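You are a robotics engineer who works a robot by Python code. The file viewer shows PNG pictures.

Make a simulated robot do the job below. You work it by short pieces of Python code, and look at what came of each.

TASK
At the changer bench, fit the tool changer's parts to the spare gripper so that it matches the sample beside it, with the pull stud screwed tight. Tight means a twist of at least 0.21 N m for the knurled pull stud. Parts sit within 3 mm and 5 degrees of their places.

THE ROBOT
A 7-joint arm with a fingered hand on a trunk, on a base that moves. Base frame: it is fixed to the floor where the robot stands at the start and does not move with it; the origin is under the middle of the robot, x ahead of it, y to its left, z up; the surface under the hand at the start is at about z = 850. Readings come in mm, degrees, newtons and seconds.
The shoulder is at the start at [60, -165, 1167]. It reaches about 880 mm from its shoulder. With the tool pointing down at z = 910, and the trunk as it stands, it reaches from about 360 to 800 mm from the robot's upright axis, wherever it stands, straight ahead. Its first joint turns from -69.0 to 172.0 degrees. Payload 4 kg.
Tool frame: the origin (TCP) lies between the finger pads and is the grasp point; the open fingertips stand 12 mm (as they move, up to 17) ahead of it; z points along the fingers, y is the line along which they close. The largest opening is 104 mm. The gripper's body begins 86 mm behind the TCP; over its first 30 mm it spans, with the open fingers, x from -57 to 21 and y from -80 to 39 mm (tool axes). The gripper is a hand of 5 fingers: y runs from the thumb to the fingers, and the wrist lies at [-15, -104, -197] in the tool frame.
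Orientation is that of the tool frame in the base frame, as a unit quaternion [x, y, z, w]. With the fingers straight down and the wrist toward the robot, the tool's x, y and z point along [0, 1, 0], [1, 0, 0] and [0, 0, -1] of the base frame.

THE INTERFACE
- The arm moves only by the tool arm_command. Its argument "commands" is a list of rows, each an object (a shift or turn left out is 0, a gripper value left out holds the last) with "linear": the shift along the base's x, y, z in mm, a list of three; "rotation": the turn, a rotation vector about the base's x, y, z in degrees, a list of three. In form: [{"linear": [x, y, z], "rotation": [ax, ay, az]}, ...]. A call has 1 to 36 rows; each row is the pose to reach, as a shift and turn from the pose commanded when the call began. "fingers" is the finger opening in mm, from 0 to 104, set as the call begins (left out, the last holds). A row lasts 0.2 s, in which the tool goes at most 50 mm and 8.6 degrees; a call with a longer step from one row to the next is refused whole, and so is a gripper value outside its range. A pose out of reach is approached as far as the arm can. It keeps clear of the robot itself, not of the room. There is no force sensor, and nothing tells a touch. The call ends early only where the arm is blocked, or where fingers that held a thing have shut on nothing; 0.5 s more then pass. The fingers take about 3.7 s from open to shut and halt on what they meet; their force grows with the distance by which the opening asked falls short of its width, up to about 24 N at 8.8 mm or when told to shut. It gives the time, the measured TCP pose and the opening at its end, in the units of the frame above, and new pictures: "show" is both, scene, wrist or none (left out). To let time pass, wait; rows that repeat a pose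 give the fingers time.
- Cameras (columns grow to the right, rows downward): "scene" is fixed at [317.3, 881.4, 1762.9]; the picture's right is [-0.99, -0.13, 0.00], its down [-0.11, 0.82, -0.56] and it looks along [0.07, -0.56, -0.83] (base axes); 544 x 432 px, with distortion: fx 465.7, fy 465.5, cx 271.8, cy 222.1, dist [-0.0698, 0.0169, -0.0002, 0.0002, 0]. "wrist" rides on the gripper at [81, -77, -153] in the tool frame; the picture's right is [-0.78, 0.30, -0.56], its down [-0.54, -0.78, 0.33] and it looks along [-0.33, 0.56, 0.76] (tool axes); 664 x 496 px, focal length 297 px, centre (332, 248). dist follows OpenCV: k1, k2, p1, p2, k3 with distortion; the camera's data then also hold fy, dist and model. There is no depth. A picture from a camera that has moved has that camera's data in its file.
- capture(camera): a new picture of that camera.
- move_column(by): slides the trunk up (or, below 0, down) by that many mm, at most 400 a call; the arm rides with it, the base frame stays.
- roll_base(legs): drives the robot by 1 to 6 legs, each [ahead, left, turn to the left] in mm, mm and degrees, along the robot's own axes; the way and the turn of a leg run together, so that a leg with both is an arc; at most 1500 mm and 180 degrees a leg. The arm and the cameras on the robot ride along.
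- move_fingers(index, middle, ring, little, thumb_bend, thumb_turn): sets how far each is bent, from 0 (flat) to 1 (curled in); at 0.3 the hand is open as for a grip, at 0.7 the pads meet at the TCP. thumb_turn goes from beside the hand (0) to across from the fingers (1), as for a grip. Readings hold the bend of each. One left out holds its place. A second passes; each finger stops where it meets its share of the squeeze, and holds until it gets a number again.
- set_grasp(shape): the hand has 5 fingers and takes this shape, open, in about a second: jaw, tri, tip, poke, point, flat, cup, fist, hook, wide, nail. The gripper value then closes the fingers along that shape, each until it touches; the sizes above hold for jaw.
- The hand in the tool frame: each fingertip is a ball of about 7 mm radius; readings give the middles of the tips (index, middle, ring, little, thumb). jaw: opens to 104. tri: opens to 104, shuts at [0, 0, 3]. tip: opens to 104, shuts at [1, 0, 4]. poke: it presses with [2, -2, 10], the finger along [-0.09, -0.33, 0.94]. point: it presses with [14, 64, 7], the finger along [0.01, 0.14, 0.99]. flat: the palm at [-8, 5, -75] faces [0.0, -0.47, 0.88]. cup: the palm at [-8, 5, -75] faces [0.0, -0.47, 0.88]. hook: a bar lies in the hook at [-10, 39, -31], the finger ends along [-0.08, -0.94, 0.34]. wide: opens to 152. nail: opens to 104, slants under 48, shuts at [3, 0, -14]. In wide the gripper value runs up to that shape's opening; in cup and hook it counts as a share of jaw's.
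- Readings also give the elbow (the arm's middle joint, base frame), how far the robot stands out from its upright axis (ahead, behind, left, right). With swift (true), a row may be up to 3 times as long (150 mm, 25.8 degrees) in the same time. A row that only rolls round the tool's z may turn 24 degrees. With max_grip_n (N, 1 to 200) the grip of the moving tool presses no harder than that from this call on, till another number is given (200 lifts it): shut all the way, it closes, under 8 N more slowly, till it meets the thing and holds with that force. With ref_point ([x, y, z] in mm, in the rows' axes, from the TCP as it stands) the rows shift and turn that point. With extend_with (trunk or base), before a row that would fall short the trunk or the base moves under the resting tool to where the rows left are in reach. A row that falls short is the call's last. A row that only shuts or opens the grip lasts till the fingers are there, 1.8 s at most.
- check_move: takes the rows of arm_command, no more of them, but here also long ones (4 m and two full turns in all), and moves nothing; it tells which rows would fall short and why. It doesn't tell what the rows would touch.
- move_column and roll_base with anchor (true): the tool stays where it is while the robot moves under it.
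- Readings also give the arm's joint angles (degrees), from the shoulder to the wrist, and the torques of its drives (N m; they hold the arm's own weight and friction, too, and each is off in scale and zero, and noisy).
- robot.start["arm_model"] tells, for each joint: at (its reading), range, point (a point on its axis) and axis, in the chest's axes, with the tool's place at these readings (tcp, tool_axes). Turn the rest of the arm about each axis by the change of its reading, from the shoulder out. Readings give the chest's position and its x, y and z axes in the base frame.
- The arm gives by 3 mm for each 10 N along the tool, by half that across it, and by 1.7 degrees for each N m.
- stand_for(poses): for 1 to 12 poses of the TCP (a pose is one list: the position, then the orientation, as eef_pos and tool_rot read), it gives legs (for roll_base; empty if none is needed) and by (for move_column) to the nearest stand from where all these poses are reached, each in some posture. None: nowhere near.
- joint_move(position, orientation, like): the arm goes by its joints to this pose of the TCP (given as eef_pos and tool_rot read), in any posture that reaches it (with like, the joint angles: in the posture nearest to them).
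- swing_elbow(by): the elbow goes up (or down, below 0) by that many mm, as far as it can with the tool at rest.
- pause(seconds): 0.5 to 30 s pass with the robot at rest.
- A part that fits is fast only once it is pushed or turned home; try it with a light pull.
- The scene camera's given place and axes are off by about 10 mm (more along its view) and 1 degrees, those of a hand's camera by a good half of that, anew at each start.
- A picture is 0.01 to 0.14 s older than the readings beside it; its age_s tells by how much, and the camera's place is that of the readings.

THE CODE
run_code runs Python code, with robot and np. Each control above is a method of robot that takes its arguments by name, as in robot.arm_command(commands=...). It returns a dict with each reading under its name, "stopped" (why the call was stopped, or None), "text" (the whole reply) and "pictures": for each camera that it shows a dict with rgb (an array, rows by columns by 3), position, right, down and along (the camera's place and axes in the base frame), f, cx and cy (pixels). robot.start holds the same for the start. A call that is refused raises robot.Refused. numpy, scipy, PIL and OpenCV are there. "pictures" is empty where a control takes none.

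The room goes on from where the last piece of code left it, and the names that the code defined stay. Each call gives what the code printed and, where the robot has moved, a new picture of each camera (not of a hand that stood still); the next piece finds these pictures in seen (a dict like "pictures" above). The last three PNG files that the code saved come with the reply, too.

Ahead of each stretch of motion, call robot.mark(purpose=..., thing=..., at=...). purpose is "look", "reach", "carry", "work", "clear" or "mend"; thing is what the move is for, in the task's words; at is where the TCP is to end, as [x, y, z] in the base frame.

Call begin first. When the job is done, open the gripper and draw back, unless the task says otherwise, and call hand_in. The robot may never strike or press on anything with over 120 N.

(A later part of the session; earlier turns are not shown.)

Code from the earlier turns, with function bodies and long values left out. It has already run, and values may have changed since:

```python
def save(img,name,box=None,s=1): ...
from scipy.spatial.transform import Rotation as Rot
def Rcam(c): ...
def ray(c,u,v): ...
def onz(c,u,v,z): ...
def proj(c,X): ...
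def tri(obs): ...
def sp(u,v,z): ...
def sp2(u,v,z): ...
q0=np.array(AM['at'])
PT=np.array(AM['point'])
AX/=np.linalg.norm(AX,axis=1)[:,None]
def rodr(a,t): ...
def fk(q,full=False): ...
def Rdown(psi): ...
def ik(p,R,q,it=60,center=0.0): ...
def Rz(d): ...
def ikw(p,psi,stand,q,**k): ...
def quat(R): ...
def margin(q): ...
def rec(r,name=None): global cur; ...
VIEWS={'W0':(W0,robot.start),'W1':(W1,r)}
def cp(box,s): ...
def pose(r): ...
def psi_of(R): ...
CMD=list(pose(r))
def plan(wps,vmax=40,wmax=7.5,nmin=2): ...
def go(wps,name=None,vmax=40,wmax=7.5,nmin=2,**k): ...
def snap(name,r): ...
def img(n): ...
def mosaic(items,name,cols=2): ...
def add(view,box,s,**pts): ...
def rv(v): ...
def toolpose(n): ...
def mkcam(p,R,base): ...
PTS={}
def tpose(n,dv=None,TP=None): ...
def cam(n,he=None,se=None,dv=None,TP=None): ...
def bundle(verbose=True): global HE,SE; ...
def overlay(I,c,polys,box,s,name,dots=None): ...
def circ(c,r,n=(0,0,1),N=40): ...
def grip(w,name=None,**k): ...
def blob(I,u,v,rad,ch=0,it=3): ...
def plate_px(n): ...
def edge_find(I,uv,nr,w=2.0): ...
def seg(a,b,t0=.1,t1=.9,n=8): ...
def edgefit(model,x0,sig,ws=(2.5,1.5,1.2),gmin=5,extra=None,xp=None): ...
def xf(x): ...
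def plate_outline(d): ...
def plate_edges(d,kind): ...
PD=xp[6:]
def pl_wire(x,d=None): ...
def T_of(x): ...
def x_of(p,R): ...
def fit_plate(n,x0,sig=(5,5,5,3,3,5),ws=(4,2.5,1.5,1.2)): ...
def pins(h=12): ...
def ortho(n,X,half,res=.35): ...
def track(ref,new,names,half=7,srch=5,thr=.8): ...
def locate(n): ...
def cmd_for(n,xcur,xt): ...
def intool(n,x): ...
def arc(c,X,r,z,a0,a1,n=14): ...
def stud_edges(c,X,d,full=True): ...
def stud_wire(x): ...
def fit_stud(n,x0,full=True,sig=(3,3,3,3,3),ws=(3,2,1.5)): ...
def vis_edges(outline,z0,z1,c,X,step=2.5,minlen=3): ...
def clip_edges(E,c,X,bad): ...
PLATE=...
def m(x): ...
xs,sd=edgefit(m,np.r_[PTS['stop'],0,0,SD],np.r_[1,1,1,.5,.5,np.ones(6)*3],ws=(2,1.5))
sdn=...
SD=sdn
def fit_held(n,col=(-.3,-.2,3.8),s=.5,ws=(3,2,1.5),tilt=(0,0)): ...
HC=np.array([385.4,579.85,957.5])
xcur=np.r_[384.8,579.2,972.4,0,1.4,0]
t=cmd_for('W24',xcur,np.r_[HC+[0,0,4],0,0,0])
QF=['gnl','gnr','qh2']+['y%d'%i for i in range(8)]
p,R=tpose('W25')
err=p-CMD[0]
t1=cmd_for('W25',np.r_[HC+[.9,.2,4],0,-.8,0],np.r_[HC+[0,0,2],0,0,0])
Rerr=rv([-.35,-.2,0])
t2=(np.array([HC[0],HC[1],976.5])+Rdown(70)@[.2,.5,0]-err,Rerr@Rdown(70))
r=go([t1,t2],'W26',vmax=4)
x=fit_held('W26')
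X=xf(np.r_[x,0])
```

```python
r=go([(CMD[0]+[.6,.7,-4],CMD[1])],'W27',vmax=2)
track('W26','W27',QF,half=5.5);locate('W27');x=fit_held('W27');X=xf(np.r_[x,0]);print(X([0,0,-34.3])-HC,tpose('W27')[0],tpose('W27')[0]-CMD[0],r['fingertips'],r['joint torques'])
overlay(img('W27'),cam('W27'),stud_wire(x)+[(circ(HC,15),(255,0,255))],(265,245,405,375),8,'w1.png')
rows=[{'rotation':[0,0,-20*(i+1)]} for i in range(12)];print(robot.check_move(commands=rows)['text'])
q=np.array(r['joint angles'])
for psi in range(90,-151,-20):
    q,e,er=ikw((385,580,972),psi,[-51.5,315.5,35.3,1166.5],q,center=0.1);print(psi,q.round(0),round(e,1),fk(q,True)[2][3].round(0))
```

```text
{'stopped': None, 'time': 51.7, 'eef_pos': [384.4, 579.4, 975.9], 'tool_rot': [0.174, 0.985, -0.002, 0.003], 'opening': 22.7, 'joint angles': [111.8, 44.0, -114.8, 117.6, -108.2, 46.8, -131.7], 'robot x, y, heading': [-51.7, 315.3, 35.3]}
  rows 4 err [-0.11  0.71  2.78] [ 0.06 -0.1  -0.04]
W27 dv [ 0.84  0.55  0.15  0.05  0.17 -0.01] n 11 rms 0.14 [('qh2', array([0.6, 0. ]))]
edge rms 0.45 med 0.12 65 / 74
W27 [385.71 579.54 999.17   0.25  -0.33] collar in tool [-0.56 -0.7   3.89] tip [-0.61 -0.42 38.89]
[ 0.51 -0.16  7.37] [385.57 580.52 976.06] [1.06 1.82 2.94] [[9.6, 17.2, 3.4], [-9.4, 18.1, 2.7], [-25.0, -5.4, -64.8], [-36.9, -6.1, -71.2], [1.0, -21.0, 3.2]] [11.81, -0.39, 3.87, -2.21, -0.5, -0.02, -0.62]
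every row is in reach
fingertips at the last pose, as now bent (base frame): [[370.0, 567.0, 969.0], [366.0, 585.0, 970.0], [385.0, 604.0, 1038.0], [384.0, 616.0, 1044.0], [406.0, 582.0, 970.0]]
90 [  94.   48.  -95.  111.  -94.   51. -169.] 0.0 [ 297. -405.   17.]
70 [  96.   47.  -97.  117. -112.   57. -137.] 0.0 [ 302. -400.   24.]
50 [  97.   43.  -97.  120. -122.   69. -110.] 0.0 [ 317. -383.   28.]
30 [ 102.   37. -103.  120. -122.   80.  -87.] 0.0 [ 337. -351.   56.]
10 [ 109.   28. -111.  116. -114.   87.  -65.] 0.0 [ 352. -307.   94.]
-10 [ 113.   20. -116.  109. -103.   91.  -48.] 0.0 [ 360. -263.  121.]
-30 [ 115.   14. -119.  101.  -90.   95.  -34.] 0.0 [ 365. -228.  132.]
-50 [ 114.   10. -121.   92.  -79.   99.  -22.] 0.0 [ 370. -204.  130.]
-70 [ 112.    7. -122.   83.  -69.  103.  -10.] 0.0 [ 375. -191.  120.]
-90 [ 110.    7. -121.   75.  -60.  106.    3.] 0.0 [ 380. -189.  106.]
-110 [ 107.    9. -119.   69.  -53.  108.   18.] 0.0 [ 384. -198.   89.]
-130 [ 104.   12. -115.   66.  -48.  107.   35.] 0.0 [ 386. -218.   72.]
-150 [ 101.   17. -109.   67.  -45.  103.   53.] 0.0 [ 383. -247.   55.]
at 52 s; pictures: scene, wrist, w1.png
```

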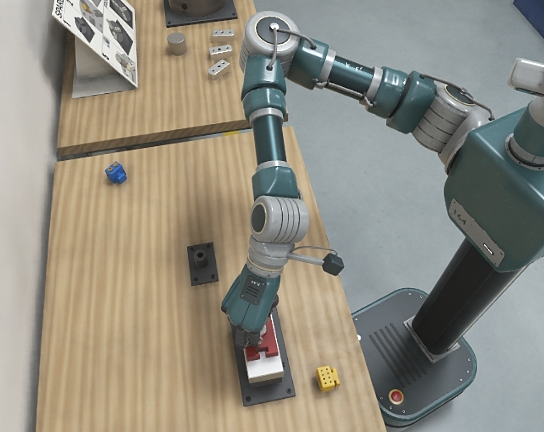

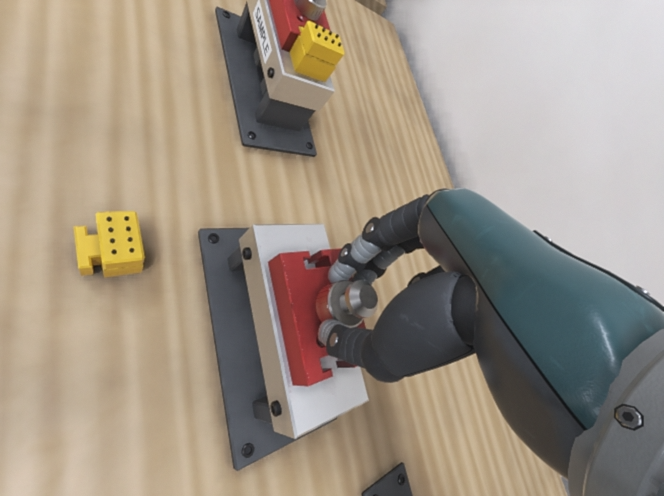

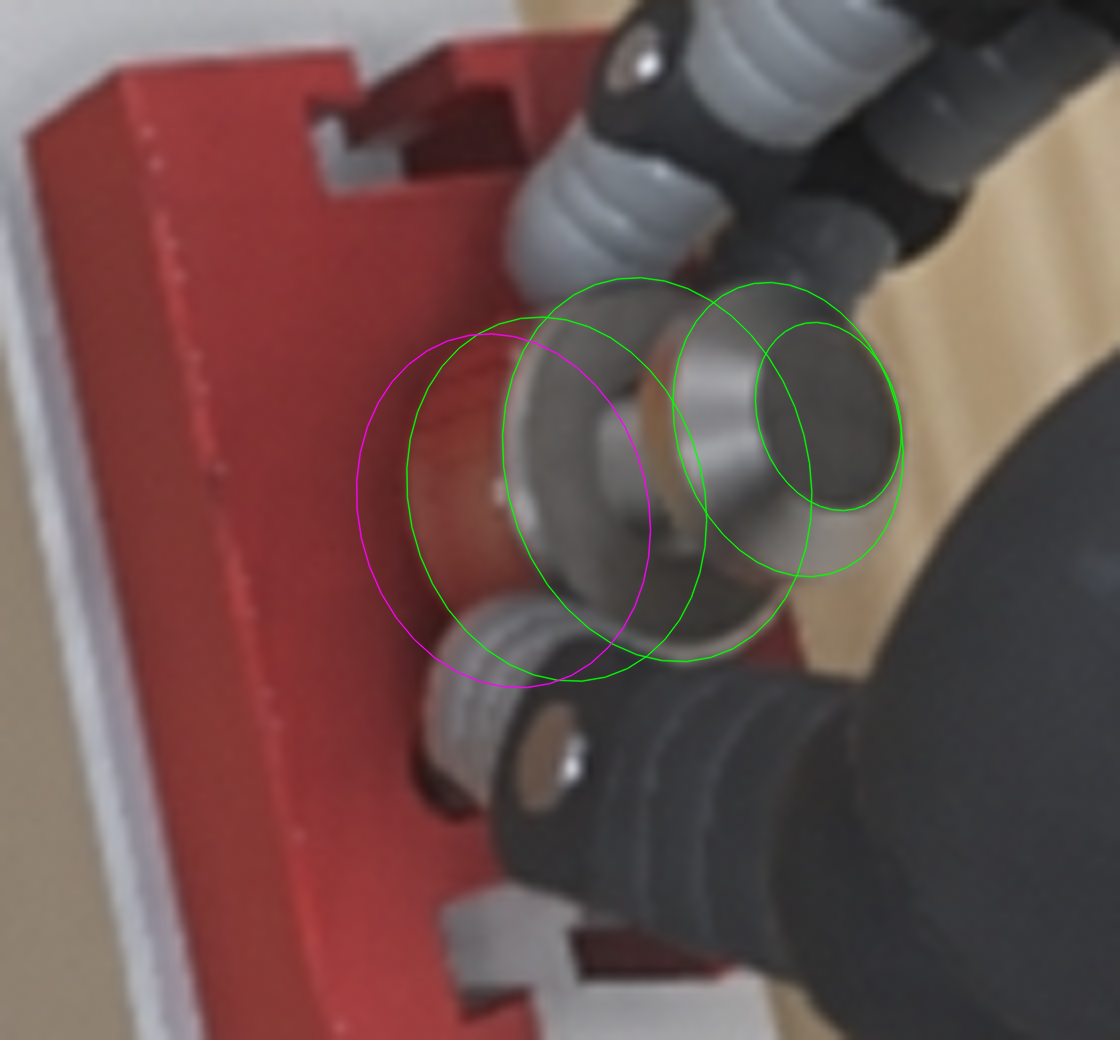

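```python
PSI=70.
def axis_xy(psi): return np.array([384.4,np.interp(psi,[20,70],[579.3,578.4])])
def stroke(psi1,z1,name=None,step=14,lead=0,**k):
    global PSI
    n=2
    while True:
        w=np.minimum(1,np.minimum(np.arange(1,n+1),np.arange(n,0,-1))/2.5)
        if w.sum()*step>=abs(psi1-PSI):break
        n+=1
    f=np.r_[np.zeros(lead),np.cumsum(w)/w.sum()];rows=[];p0,Rs=CMD;d0=p0[:2]-axis_xy(PSI)
    for t in f:
        psi=PSI+t*(psi1-PSI);p=np.r_[axis_xy(psi)+d0*max(0,1-6*t),p0[2]+t*(z1-p0[2])]
        rows.append({'linear':(p-p0).round(3).tolist(),'rotation':[0,0,round(psi-PSI,3)]})
    r=rec(robot.arm_command(commands=rows,**k))
    if r['stopped']:
        print(r['text']);CMD[:]=pose(r);PSI=(psi_of(CMD[1])+260)%360-260
    else: CMD[:]=[p,Rz(psi1-PSI)@Rs];PSI=psi1
    pp,R=pose(r);print('  rows',len(rows),'err',pp-CMD[0],np.degrees(Rot.from_matrix(R@CMD[1].T).as_rotvec()),r['joint torques'],r['fingertips'])
    if name: snap(name,r)
    return r
robot.mark(purpose='work',thing='knurled pull stud (screw in)',at=[385.4,579.8,968])
r=stroke(-130,973,'W28',step=12)
print(r['text'])
x=fit_held('W28');X=xf(np.r_[x,0]);print(X([0,0,-34.3])-HC)
overlay(img('W28'),cam('W28'),stud_wire(x)+[(circ(HC,15),(255,0,255))]+pl_wire(PLATE)[:1],(225,225,405,395),6,'w1.png')
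```

```text
{'stopped': None, 'time': 55.9, 'eef_pos': [385.2, 579.4, 974.6], 'tool_rot': [0.94, -0.341, 0.0, -0.001], 'opening': 23.4, 'joint angles': [104.3, 12.7, -114.3, 67.7, -47.9, 107.2, 35.3], 'robot x, y, heading': [-51.6, 315.3, 35.3]}
  rows 19 err [0.8 0.1 1.6] [-0.29 -0.11  0.12] [16.42, 1.45, 4.09, -2.09, 0.47, -0.23, -0.51] [[9.6, 17.2, 3.4], [-8.5, 19.2, 3.4], [-25.7, -4.1, -65.8], [-36.9, -6.1, -71.2], [1.7, -19.6, 2.8]]
time: 55.9
eef_pos: [385.2, 579.4, 974.6]
tool_rot: [0.94, -0.341, 0.0, -0.001]
opening: 23.4
shape: tri
bend: [0.62, 0.61, 1.0, 1.0, 0.6, 1.0]
fingertips: [[9.6, 17.2, 3.4], [-8.5, 19.2, 3.4], [-25.7, -4.1, -65.8], [-36.9, -6.1, -71.2], [1.7, -19.6, 2.8]]
joint angles: [104.3, 12.7, -114.3, 67.7, -47.9, 107.2, 35.3]
joint torques: [16.42, 1.45, 4.09, -2.09, 0.47, -0.23, -0.51]
elbow: [386.4, 358.7, 1239.6]
joints allow a turn about the tool's z of: [130.0, -220.0]
trunk travel left (down, up): [-661.0, 249.0]
robot x, y, heading: [-51.6, 315.3, 35.3]
stands out: [672.0, 240.0, 240.0, 304.0]
chest position: [-51.1, 316.2, 1165.6]
chest axes: [[0.8174, 0.5761, -0.003], [-0.5761, 0.8174, 0.0019], [0.0035, 0.0001, 1.0]]
edge rms 0.31 med 0.11 66 / 74
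W28 [385.79 578.77 997.71   0.24  -0.01] collar in tool [ 0.26 -0.08  3.99] tip [ 0.17 -0.12 38.99]
[ 0.4  -0.94  5.91]
at 56 s; pictures: scene, wrist, w1.png
```

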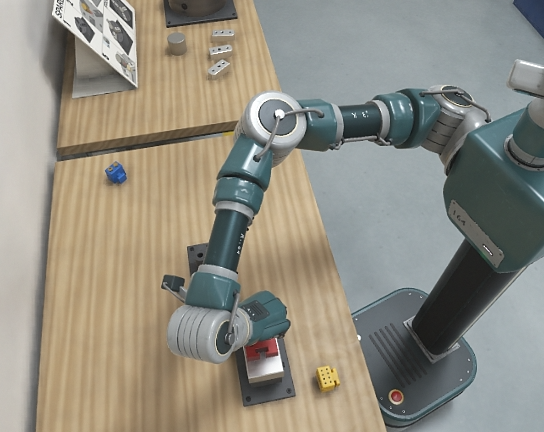

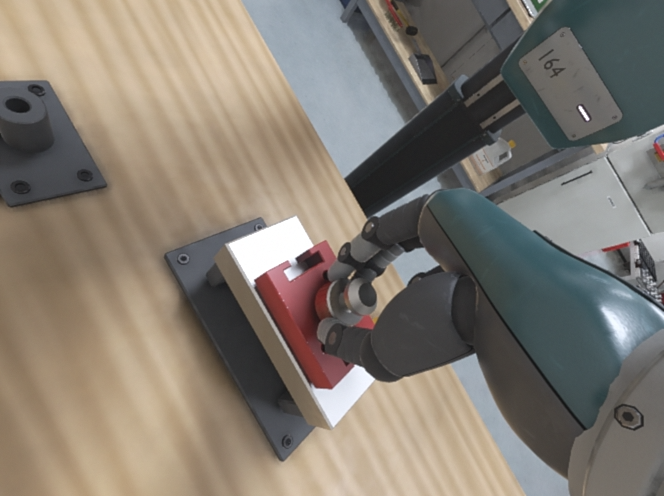

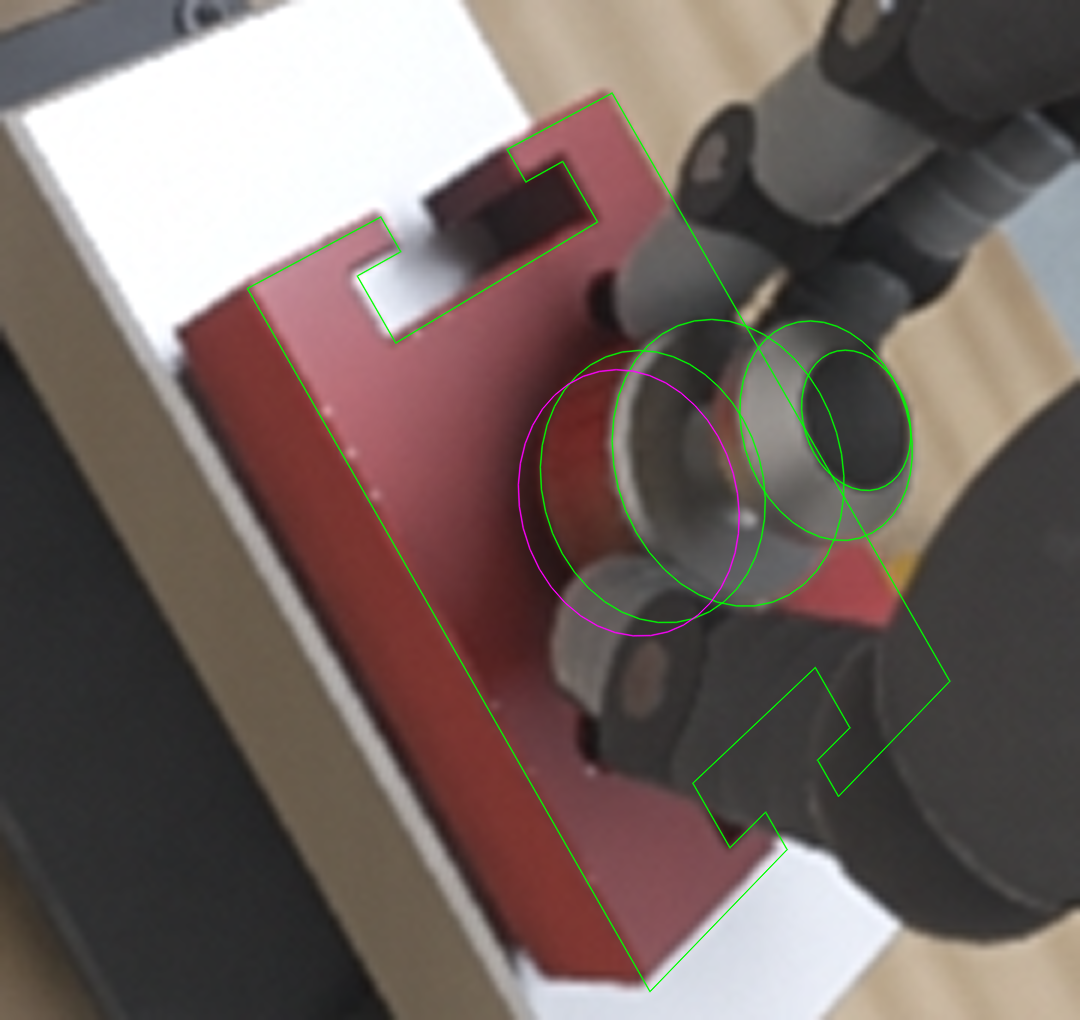

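```python
def stud_z(n,z0,ref='W26'):
    if ref: track(ref,n,['gnl','gnr']+['y%d'%i for i in range(8)],half=5.5);locate(n)
    c=cam(n);I=img(n)
    x,sd=edgefit(lambda x:[(I,c,stud_edges(c,xf(np.r_[x,0]),SD,False))],np.r_[385.4,579.6,z0,0,0],np.array([.01,.01,5,.01,.01]),ws=(4,3,2,1.5))
    d=c['position'][:2]-x[:2];d/=np.linalg.norm(d);t=np.array([-d[1],d[0]])
    y,sd=edgefit(lambda y:[(I,c,stud_edges(c,xf(np.r_[x[:2]+y[0]*t,y[1],0,0,0]),SD,False))],[0,x[2]],np.array([2,5.]),ws=(2,1.5))
    print(n,'stud top z',y[1].round(2),'side',y[0].round(2),'gap',(y[1]-34.3-HC[2]).round(2),'tool',tpose(n)[0]);return y[1]
stud_z('W27',999,None)
r=stroke(70,975.5,'W29',step=21,lead=2,fingers=40)
z=stud_z('W29',998)
save(img('W29'),'w1.png',(245,235,405,395),7)
```

```text
edge rms 0.38 med 0.17 54 / 60
edge rms 0.34 med 0.15 55 / 60
W27 stud top z 999.54 side 0.15 gap 7.74 tool [385.57 580.52 976.06]
{'stopped': None, 'time': 60.0, 'eef_pos': [384.6, 580.5, 976.0], 'tool_rot': [0.173, 0.985, -0.003, 0.002], 'opening': 41.2, 'joint angles': [117.2, 42.0, -121.2, 117.5, -106.6, 42.5, -130.2], 'robot x, y, heading': [-51.6, 315.3, 35.3]}
  rows 14 err [0.2 2.1 0.5] [-0.03  0.03  0.08] [12.97, 0.16, 5.37, -1.97, -0.63, -0.52, -0.42] [[7.6, 26.9, 4.1], [-9.2, 27.5, 4.5], [-25.3, -6.9, -54.2], [-36.3, -8.2, -61.6], [0.3, -28.2, 3.3]]
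W29 dv [ 1.11  0.09  0.55  0.01 -0.02 -0.06] n 10 rms 0.04 []
edge rms 0.33 med 0.19 57 / 60
edge rms 0.33 med 0.16 57 / 60
W29 stud top z 998.02 side 0.02 gap 6.22 tool [385.74 580.67 975.94]
at 60 s; pictures: scene, wrist, w1.png
```

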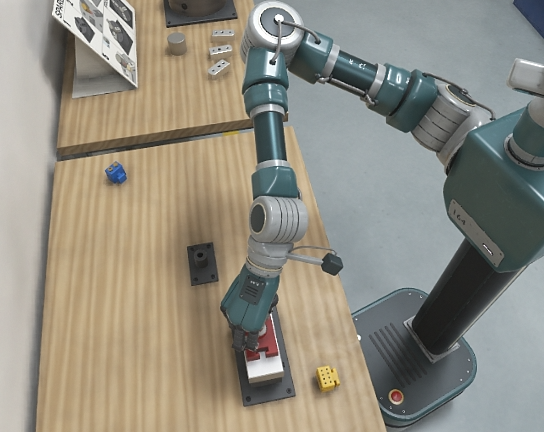

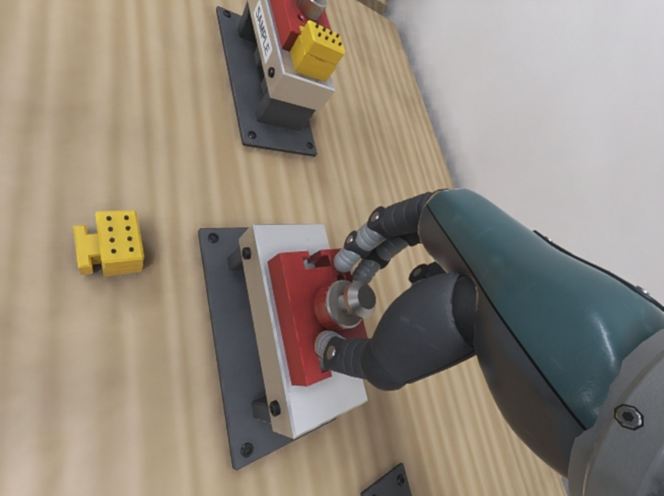

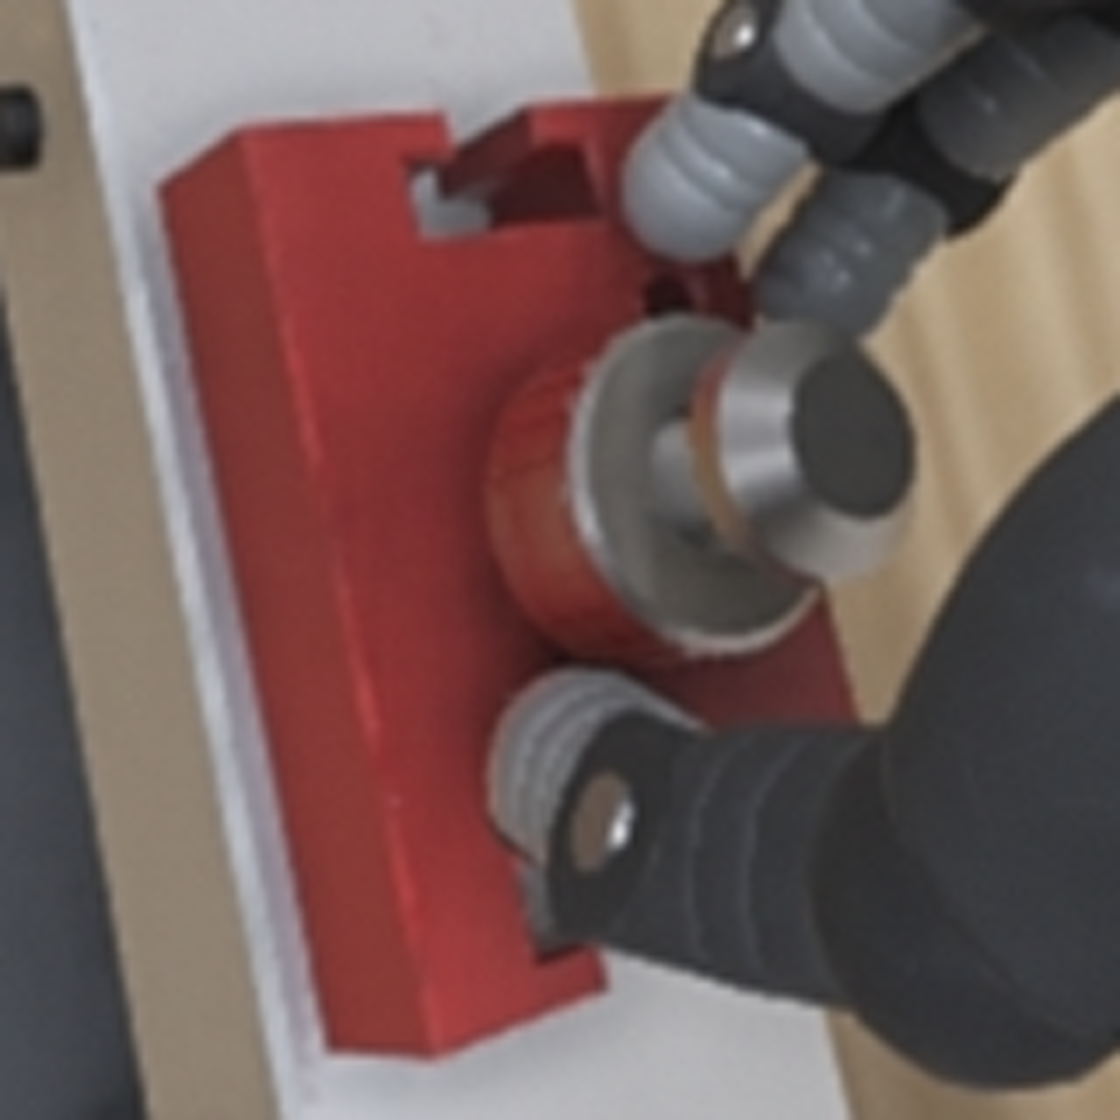

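```python
def axis_xy(psi): return np.array([384.3,np.interp(psi,[20,70],[579.4,577.9])])
r=grip(21)
r=stroke(-170,CMD[0][2]-2.6,'W30',step=16)
if not r['stopped']:
    r=stroke(70,973.5,'W31',step=22,lead=2,fingers=40)
    z=stud_z('W31',996)
save(img('W30'),'w1.png',s=2)
```

```text
{'stopped': None, 'time': 61.3, 'eef_pos': [385.3, 578.8, 976.6], 'tool_rot': [0.174, 0.985, -0.003, 0.001], 'opening': 24.3, 'joint angles': [117.2, 42.2, -121.2, 117.6, -106.6, 42.5, -130.3], 'robot x, y, heading': [-51.6, 315.3, 35.3]}
[[8.9, 17.1, 3.7], [-9.1, 18.2, 2.9], [-24.7, -7.7, -59.1], [-35.7, -7.7, -65.1], [-0.2, -20.4, 2.8]] [0.62, 0.63, 0.98, 0.99, 0.6, 1.0]
{'stopped': None, 'time': 65.3, 'eef_pos': [384.9, 580.5, 974.0], 'tool_rot': [0.765, -0.644, 0.002, -0.001], 'opening': 22.2, 'joint angles': [104.6, 21.9, -114.2, 72.1, -36.9, 91.0, 66.8], 'robot x, y, heading': [-51.6, 315.3, 35.3]}
  rows 17 err [0.6 1.1 1.1] [-0.41 -0.05 -0.18] [16.3, -0.34, 4.76, -1.64, 0.83, -0.56, -0.58] [[8.9, 17.1, 3.7], [-8.9, 16.8, 2.7], [-24.9, -3.6, -65.0], [-36.9, -6.3, -70.0], [1.8, -20.0, 2.4]]
{'stopped': None, 'time': 69.7, 'eef_pos': [385.0, 580.8, 973.6], 'tool_rot': [0.171, 0.985, -0.001, 0.004], 'opening': 40.8, 'joint angles': [117.1, 42.1, -121.4, 117.7, -107.2, 42.2, -130.1], 'robot x, y, heading': [-51.6, 315.3, 35.3]}
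  rows 15 err [0.7 2.9 0.1] [ 0.16 -0.23  0.3 ] [13.91, 0.23, 5.21, -2.17, -0.47, -0.49, -0.46] [[9.0, 26.4, 3.7], [-9.3, 26.8, 3.4], [-25.3, -7.3, -55.7], [-36.5, -8.5, -62.7], [-0.1, -27.9, 2.3]]
W31 dv [ 0.35 -0.83  0.58 -0.02  0.   -0.05] n 10 rms 0.05 []
edge rms 0.33 med 0.19 55 / 60
edge rms 0.31 med 0.12 55 / 60
W31 stud top z 997.07 side -0.11 gap 5.27 tool [385.52 580.2  974.5 ]
at 70 s; pictures: scene, wrist, w1.png
```

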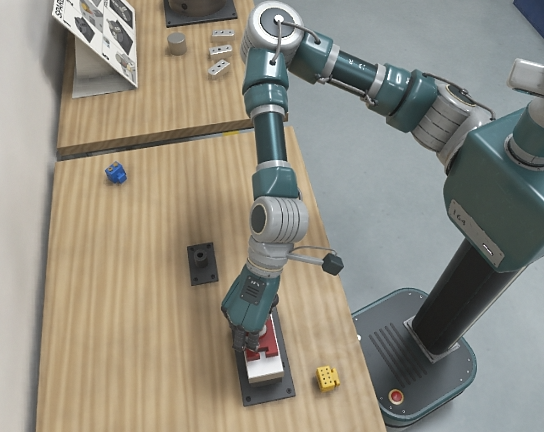

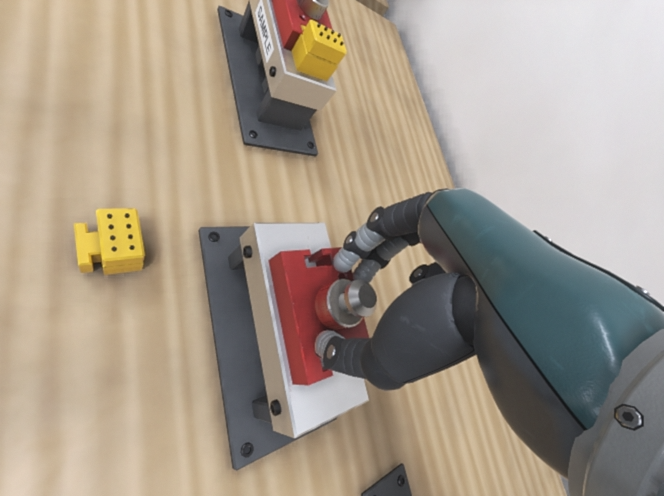

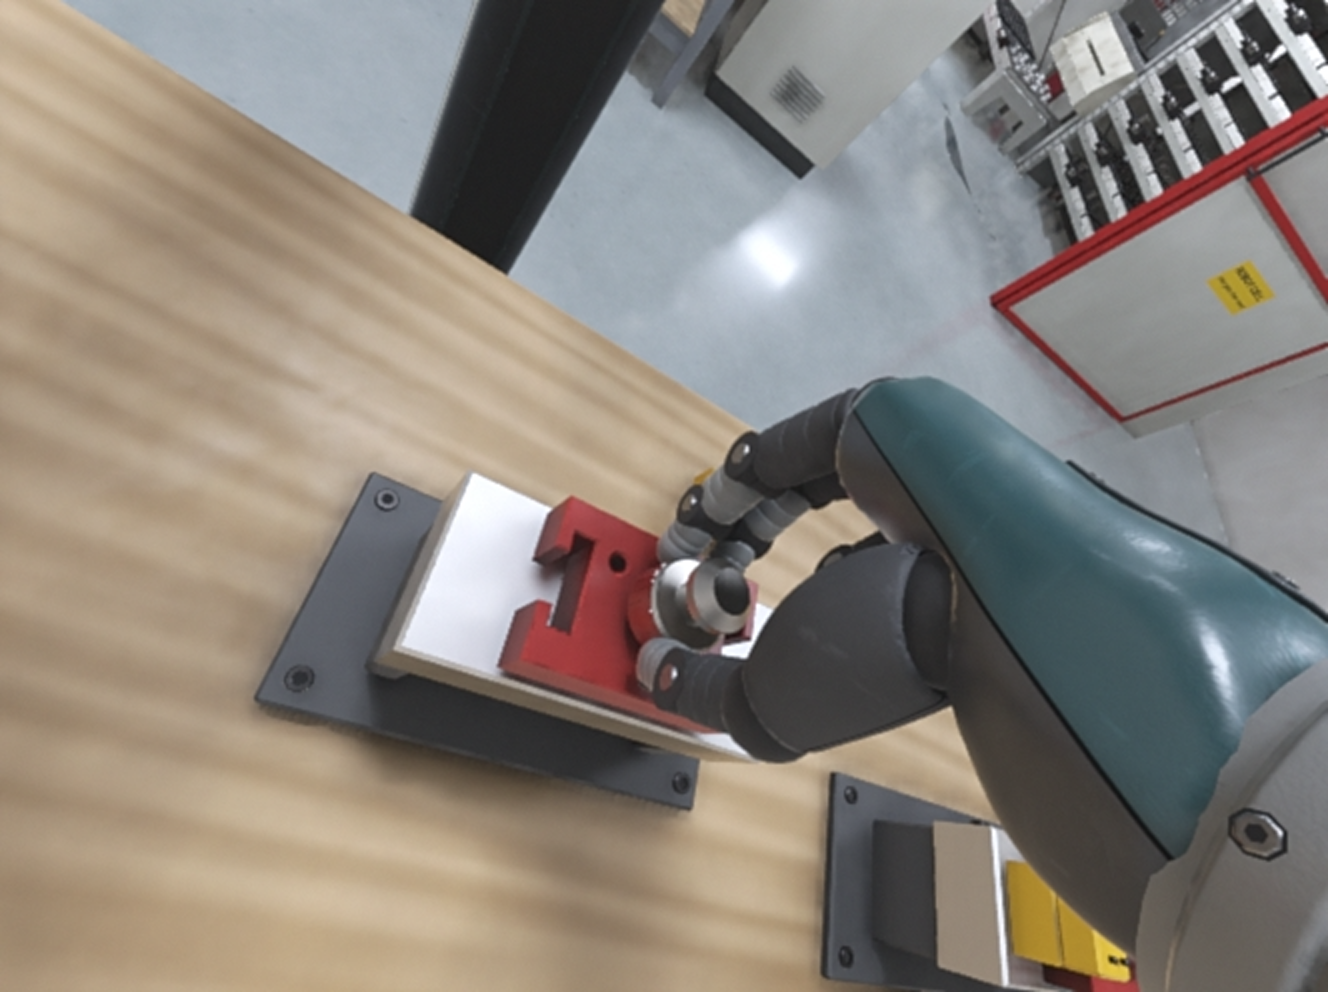

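```python
NV=32;ZS=[998.02,z]
for it in range(3):
    r=grip(21)
    r=stroke(-200,CMD[0][2]-1.6,'W%d'%NV,step=18)
    if r['stopped']:break
    r=stroke(70,max(z-1.1-23.2,969.2),'W%d'%(NV+1),step=23,lead=2,fingers=40)
    if r['stopped']:break
    z=stud_z('W%d'%(NV+1),z-1);ZS.append(z);NV+=2
    if ZS[-2]-ZS[-1]<0.6:break
print(np.array(ZS))
```

```text
{'stopped': None, 'time': 71.0, 'eef_pos': [386.4, 577.2, 974.5], 'tool_rot': [0.172, 0.985, -0.002, 0.004], 'opening': 25.1, 'joint angles': [117.1, 42.1, -121.5, 117.7, -107.2, 42.2, -129.9], 'robot x, y, heading': [-51.6, 315.3, 35.3]}
[[8.8, 18.0, 2.4], [-9.3, 17.7, 3.4], [-25.2, -6.8, -59.1], [-35.7, -8.6, -65.2], [-0.2, -19.1, 2.2]] [0.62, 0.62, 0.97, 0.99, 0.6, 1.0]
{'stopped': None, 'time': 75.0, 'eef_pos': [385.1, 578.5, 972.4], 'tool_rot': [-0.573, 0.82, -0.001, 0.001], 'opening': 24.4, 'joint angles': [107.2, 30.8, -116.3, 82.4, -34.4, 71.6, 90.0], 'robot x, y, heading': [-51.7, 315.3, 35.3]}
  rows 17 err [ 0.8 -0.9  0.5] [-0.23  0.19 -0.11] [15.92, 0.19, 5.43, -1.96, 0.78, -0.84, -0.49] [[8.5, 16.1, 4.1], [-8.9, 17.2, 2.2], [-24.6, -5.2, -65.3], [-36.9, -5.8, -68.8], [0.2, -20.1, 2.9]]
{'stopped': None, 'time': 80.3, 'eef_pos': [384.7, 578.6, 973.2], 'tool_rot': [0.171, 0.985, -0.003, 0.002], 'opening': 41.5, 'joint angles': [116.4, 42.4, -120.9, 117.8, -107.3, 42.5, -130.2], 'robot x, y, heading': [-51.6, 315.3, 35.3]}
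  rows 16 err [0.4  0.7  0.43] [-0.03  0.03  0.3 ] [13.26, -0.05, 5.24, -1.46, -0.65, -0.42, -0.43] [[8.9, 27.5, 4.3], [-10.1, 26.5, 2.8], [-25.1, -6.7, -55.0], [-36.5, -7.9, -61.9], [0.3, -27.8, 2.7]]
W33 dv [ 0.16  0.34  0.37  0.1  -0.01 -0.08] n 10 rms 0.06 []
edge rms 0.34 med 0.11 58 / 60
edge rms 0.33 med 0.19 57 / 60
W33 stud top z 995.92 side -0.09 gap 4.12 tool [385.12 579.43 972.47]
{'stopped': None, 'time': 81.8, 'eef_pos': [384.9, 577.4, 972.2], 'tool_rot': [0.171, 0.985, -0.003, 0.002], 'opening': 26.9, 'joint angles': [116.4, 42.5, -120.9, 118.0, -107.5, 42.5, -130.0], 'robot x, y, heading': [-51.6, 315.3, 35.3]}
[[7.9, 18.2, 3.2], [-9.3, 19.3, 2.9], [-25.1, -7.9, -60.6], [-35.7, -7.8, -66.7], [0.6, -18.8, 2.1]] [0.62, 0.61, 0.98, 0.99, 0.6, 1.0]
{'stopped': None, 'time': 85.7, 'eef_pos': [385.8, 578.9, 971.2], 'tool_rot': [-0.57, 0.822, 0.002, 0.001], 'opening': 24.2, 'joint angles': [106.8, 31.2, -115.7, 82.8, -34.9, 71.3, 90.6], 'robot x, y, heading': [-51.6, 315.3, 35.3]}
  rows 17 err [ 1.5  -0.5   0.03] [ 0.05  0.39 -0.52] [16.04, -0.84, 6.77, -1.14, 1.24, -0.78, -0.54] [[7.8, 18.8, 4.0], [-7.4, 17.5, 3.5], [-25.1, -3.8, -66.1], [-36.2, -5.5, -69.3], [0.7, -19.9, 2.9]]
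{'stopped': None, 'time': 90.4, 'eef_pos': [384.1, 578.9, 972.3], 'tool_rot': [0.172, 0.985, -0.001, 0.002], 'opening': 39.9, 'joint angles': [116.2, 42.6, -121.0, 118.0, -108.0, 42.3, -129.8], 'robot x, y, heading': [-51.6, 315.3, 35.3]}
  rows 16 err [-0.2   1.    0.68] [ 0.2  -0.01  0.19] [13.03, 0.04, 4.98, -1.82, -0.62, -0.54, -0.41] [[8.1, 27.3, 4.1], [-8.3, 26.9, 4.7], [-25.3, -7.6, -55.2], [-36.4, -9.5, -61.8], [-0.2, -29.9, 2.8]]
W35 dv [ 0.16 -0.13 -0.5   0.01  0.02 -0.09] n 10 rms 0.04 []
edge rms 0.33 med 0.19 56 / 60
edge rms 0.33 med 0.18 56 / 60
W35 stud top z 994.72 side 0.03 gap 2.92 tool [384.91 578.66 971.4 ]
{'stopped': None, 'time': 91.7, 'eef_pos': [384.3, 579.2, 972.3], 'tool_rot': [0.172, 0.985, -0.001, 0.001], 'opening': 26.4, 'joint angles': [116.2, 42.6, -121.0, 117.9, -107.9, 42.3, -129.8], 'robot x, y, heading': [-51.6, 315.3, 35.3]}
[[9.3, 18.0, 2.8], [-8.6, 18.6, 3.7], [-24.5, -7.2, -59.9], [-36.2, -6.8, -66.1], [-0.2, -18.8, 2.3]] [0.62, 0.62, 0.98, 0.99, 0.6, 1.0]
{'stopped': None, 'time': 95.6, 'eef_pos': [385.1, 578.8, 969.5], 'tool_rot': [-0.571, 0.821, 0.001, -0.001], 'opening': 24.4, 'joint angles': [108.4, 30.2, -118.9, 82.6, -32.4, 70.4, 88.6], 'robot x, y, heading': [-51.6, 315.3, 35.3]}
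  rows 17 err [ 0.8  -0.6  -0.52] [-0.17  0.51 -0.36] [16.62, -0.12, 5.94, -1.95, 0.94, -0.78, -0.49] [[8.1, 17.3, 3.9], [-8.4, 18.4, 2.7], [-25.1, -3.8, -66.2], [-37.4, -4.9, -70.8], [0.2, -20.4, 1.9]]
{'stopped': None, 'time': 100.0, 'eef_pos': [385.7, 577.1, 969.9], 'tool_rot': [0.172, 0.985, 0.0, 0.004], 'opening': 41.1, 'joint angles': [117.6, 41.9, -122.8, 118.1, -108.3, 41.1, -128.8], 'robot x, y, heading': [-51.6, 315.3, 35.3]}
  rows 16 err [ 1.4  -0.8  -0.52] [ 0.27 -0.25  0.19] [13.02, 0.08, 5.58, -1.95, -0.64, -0.56, -0.41] [[8.7, 26.5, 3.9], [-8.8, 27.0, 3.4], [-25.0, -7.3, -54.9], [-37.4, -8.0, -62.0], [-0.2, -27.0, 3.4]]
W37 dv [-0.14  0.92 -0.19  0.05  0.01 -0.02] n 10 rms 0.03 []
edge rms 0.37 med 0.2 57 / 60
edge rms 0.37 med 0.12 58 / 60
W37 stud top z 993.75 side -0.08 gap 1.95 tool [385.21 578.98 969.83]
[998.02 997.07 995.92 994.72 993.75]
at 100 s; pictures: scene, wrist
```

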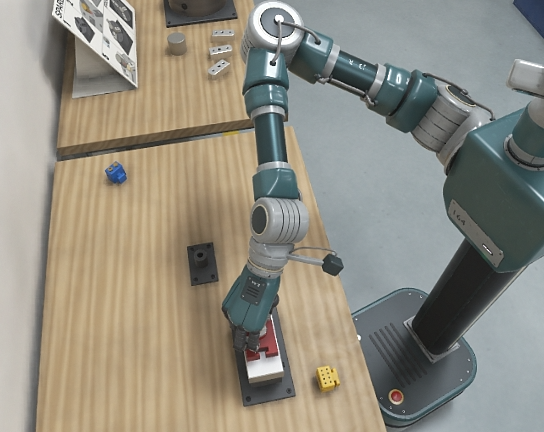

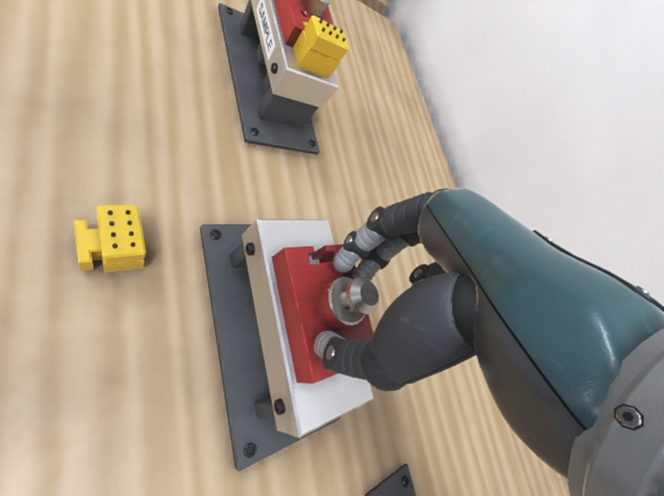

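```python
r=go([(CMD[0]+[0,0,.7],CMD[1])],nmin=4,fingers=21)
r=stroke(-200,CMD[0][2]-1.1,'W38',step=17)
if not r['stopped']:
    r=stroke(70,970.3,'W39',step=23,lead=2,fingers=40)
    z=stud_z('W39',z-1);ZS.append(z)
save(img('W39'),'w1.png',(245,235,405,395),7)
```

```text
{'stopped': None, 'time': 102.6, 'eef_pos': [385.2, 578.4, 970.4], 'tool_rot': [0.174, 0.985, 0.0, 0.002], 'opening': 23.0, 'joint angles': [117.6, 41.9, -122.8, 118.0, -108.1, 41.1, -128.7], 'robot x, y, heading': [-51.6, 315.3, 35.3]}
  rows 4 err [ 0.9   0.5  -0.72] [ 0.31 -0.03 -0.04]
{'stopped': None, 'time': 106.7, 'eef_pos': [386.3, 581.6, 970.7], 'tool_rot': [-0.572, 0.82, 0.001, 0.0], 'opening': 22.4, 'joint angles': [108.4, 30.2, -118.5, 82.4, -32.4, 70.7, 88.7], 'robot x, y, heading': [-51.6, 315.4, 35.3]}
  rows 18 err [2.   2.2  0.68] [-0.11  0.42 -0.2 ] [16.95, 0.61, 4.97, -1.0, 0.96, 0.43, -0.29] [[9.1, 17.8, 3.9], [-9.4, 17.0, 3.2], [-24.9, -5.3, -63.3], [-36.8, -6.4, -68.8], [-2.3, -21.4, 2.5]]
{'stopped': None, 'time': 111.7, 'eef_pos': [385.2, 579.0, 969.6], 'tool_rot': [0.172, 0.985, -0.002, 0.0], 'opening': 38.8, 'joint angles': [116.9, 42.1, -122.0, 117.7, -107.5, 41.6, -129.8], 'robot x, y, heading': [-51.6, 315.3, 35.3]}
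  rows 16 err [ 0.9  1.1 -0.7] [0.12 0.24 0.19] [13.47, 0.13, 5.09, -1.91, -0.68, -0.42, -0.44] [[10.0, 27.3, 3.7], [-8.9, 27.2, 4.2], [-24.9, -7.3, -56.1], [-36.2, -8.3, -61.5], [0.4, -27.8, 3.0]]
W39 dv [ 0.71  0.04  0.45  0.   -0.03  0.  ] n 10 rms 0.05 []
edge rms 0.33 med 0.15 56 / 60
edge rms 0.32 med 0.11 56 / 60
W39 stud top z 992.91 side -0.05 gap 1.11 tool [385.57 579.38 969.94]
at 112 s; pictures: scene, wrist, w1.png
```

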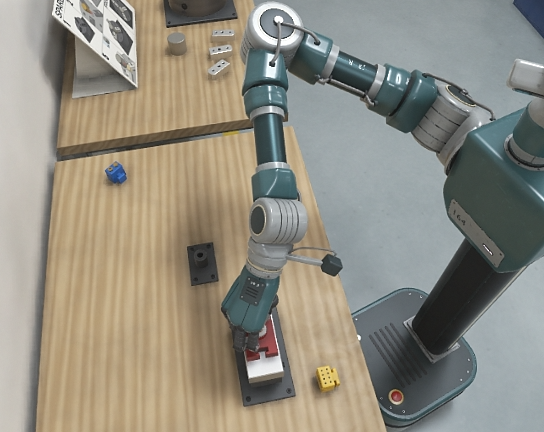

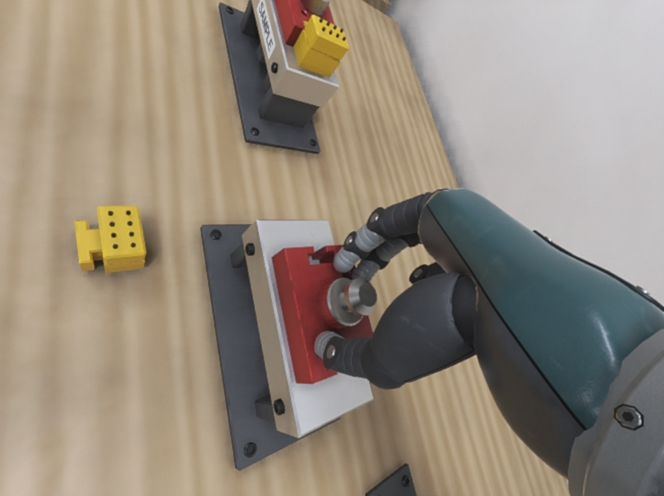

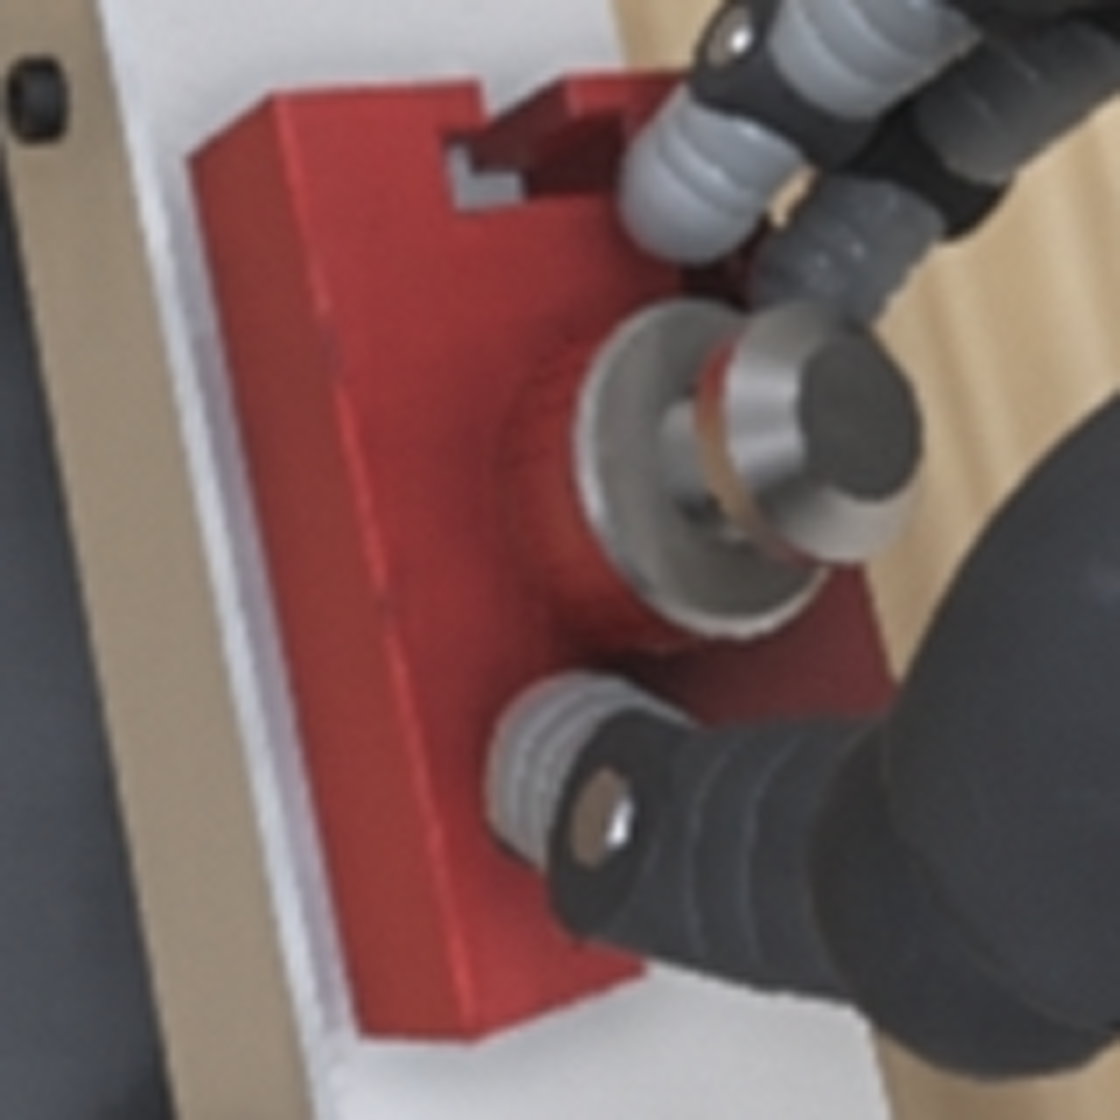

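```python
FREE=['W0','W1','W2','W3','W4','W5','W7','W8','W18','W19','W20','W29','W31','W33','W35','W37','W39']
def links(q):
    R=np.eye(3);t=np.zeros(3);out=[]
    for i in range(7):
        Ri=rodr(AX[i],np.radians(q[i]-q0[i]));t=R@(PT[i]-Ri@PT[i])+t;R=R@Ri;out.append((R,t))
    return out
def greg(q):
    _,_,ps,axs=fk(q,True);L=links(q);A=np.zeros((7,21+7))
    for j in range(7):
        for i in range(j,7):
            for k in range(3): A[j,3*i+k]=axs[j]@np.cross(L[i][0][:,k],[0,0,1.])
        A[j,21+j]=1
    return A
NS=np.array([.33,.3,.22,.25,.09,.07,.03])
A=np.vstack([greg(VIEWS[n][1]['joint angles'])/NS[:,None] for n in FREE]);b=np.concatenate([np.array(VIEWS[n][1]['joint torques'])/NS for n in FREE])
reg=np.r_[np.full(21,1/5.),1/(NS*3)]
gp=np.linalg.lstsq(np.vstack([A,np.diag(reg)]),np.r_[b,np.zeros(28)],rcond=None)[0]
print('resid sd',((A@gp-b).reshape(-1,7)*NS).std(0))
def wrench(rr,base=None):
    q=np.array(rr['joint angles']);p,R,ps,axs=fk(q,True)
    J=np.c_[np.cross(axs,p-ps)/1000,axs];d=np.array(rr['joint torques'])-(greg(q)@gp if base is None else base)
    M=np.vstack([J/NS[:,None],np.diag([.05,.05,.05,1/.08,1/.08,.5])]);w=np.linalg.lstsq(M,np.r_[d/NS,np.zeros(6)],rcond=None)[0]
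    return w,np.sqrt(np.linalg.inv(M.T@M)[5,5]),d
for n in('W11','W12','W13','W17','W24','W27','W28','W30','W32','W34','W36','W38'): w,s,d=wrench(VIEWS[n][1]);print(n,w,round(s,3),d)
print(wrench(VIEWS['W38'][1],np.mean([VIEWS[n][1]['joint torques'] for n in('W32','W34','W36')],0)))
```

```text
resid sd [0.38 0.4  0.19 0.2  0.07 0.06 0.03]
W11 [0.12 0.34 2.11 0.01 0.03 0.04] 0.057 [ 0.55 -0.42  0.81 -0.21 -0.1   0.1  -0.03]
W12 [ 0.19  0.37  2.51  0.01 -0.03 -0.02] 0.055 [ 1.23  0.09  0.9  -0.08 -0.37 -0.03  0.07]
W13 [ 0.84  0.79  1.75 -0.07 -0.02  0.01] 0.055 [ 1.   -0.81  0.76 -0.45 -0.39 -0.01  0.01]
W17 [ 1.84  1.74 -4.71 -0.08  0.05  0.07] 0.054 [-1.63 -1.48 -0.95 -0.52  0.2  -0.42 -0.06]
W24 [0.73 0.81 0.16 0.   0.05 0.07] 0.058 [ 0.16 -0.4   0.3  -0.47  0.07 -0.21 -0.02]
W27 [ 1.04 -0.77 -4.07 -0.05  0.07  0.13] 0.057 [-1.74 -0.56 -1.57 -0.65  0.17  0.52 -0.19]
W28 [-0.21  2.49 -2.46  0.05  0.03 -0.12] 0.05 [-1.29 -0.72  0.22  0.19  0.41 -0.66 -0.06]
W30 [-0.74  4.13 -2.69  0.03  0.04  0.01] 0.05 [-1.41 -1.92  0.18  0.53  0.62 -0.63 -0.13]
W32 [ 0.14  3.58 -1.71  0.15  0.05 -0.06] 0.052 [-1.07 -0.76  0.24  0.19  0.7  -0.6  -0.05]
W34 [-1.09  5.61 -0.16  0.11  0.04  0.07] 0.053 [-0.92 -1.79  1.54  0.95  1.17 -0.54 -0.1 ]
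W36 [-0.11  4.05 -0.31  0.11  0.03 -0.03] 0.052 [-0.34 -1.05  0.86  0.35  0.87 -0.56 -0.05]
W38 [-4.1   0.33  1.26  0.09  0.03 -0.03] 0.053 [-0.02 -0.32 -0.12  1.3   0.89  0.65  0.15]
(array([-3.71, -4.25,  2.06, -0.03, -0.01, -0.02]), np.float64(0.05251604122279418), array([ 0.76,  0.87, -1.08,  0.68, -0.03,  1.23,  0.22]))
at 112 s; pictures: none, as the robot has not moved
```

```python
robot.mark(purpose='work',thing='knurled pull stud (tighten)',at=[385.4,579.8,970])
r=grip(14,'W40');print(wrench(r))
r=stroke(35,CMD[0][2],'W41',step=6);print(wrench(r))
mosaic([('W40',(290,240),120,140,6),('W41',(290,240),120,140,6)],'w1.png')
```

```text
{'stopped': None, 'time': 112.8, 'eef_pos': [386.8, 578.4, 969.2], 'tool_rot': [0.172, 0.985, -0.002, 0.0], 'opening': 22.2, 'joint angles': [116.8, 42.1, -122.1, 117.7, -107.6, 41.6, -129.7], 'robot x, y, heading': [-51.6, 315.3, 35.3]}
[[9.2, 18.0, 4.6], [-9.2, 18.2, 3.3], [-24.9, -7.2, -59.4], [-36.5, -8.7, -65.1], [0.6, -18.3, 1.9]] [0.62, 0.62, 0.98, 0.99, 0.61, 1.0]
(array([ 2.04,  1.69,  1.  , -0.04,  0.05,  0.09]), np.float64(0.05649119375367632), array([ 0.38, -0.66,  1.37, -1.02, -0.13, -0.37, -0.04]))
{'stopped': None, 'time': 114.9, 'eef_pos': [384.1, 578.2, 969.8], 'tool_rot': [0.459, 0.888, -0.001, 0.0], 'opening': 20.6, 'joint angles': [116.5, 33.5, -119.9, 120.5, -118.0, 65.2, -84.4], 'robot x, y, heading': [-51.6, 315.3, 35.3]}
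  rows 8 err [-0.2  -0.75 -0.5 ] [0.3  0.02 0.33] [15.3, 1.04, 4.72, -3.18, -1.08, 0.7, -0.33] [[9.0, 16.4, 2.8], [-7.4, 17.6, 3.6], [-25.1, -4.4, -65.7], [-36.5, -4.5, -69.8], [-4.2, -19.0, 2.4]]
(array([ 1.05, -1.72,  2.51, -0.07, -0.  , -0.22]), np.float64(0.054358120560055484), array([ 1.78,  0.19,  0.08, -1.27, -0.3 ,  0.62,  0.11]))
at 115 s; pictures: scene, wrist, w1.png
```

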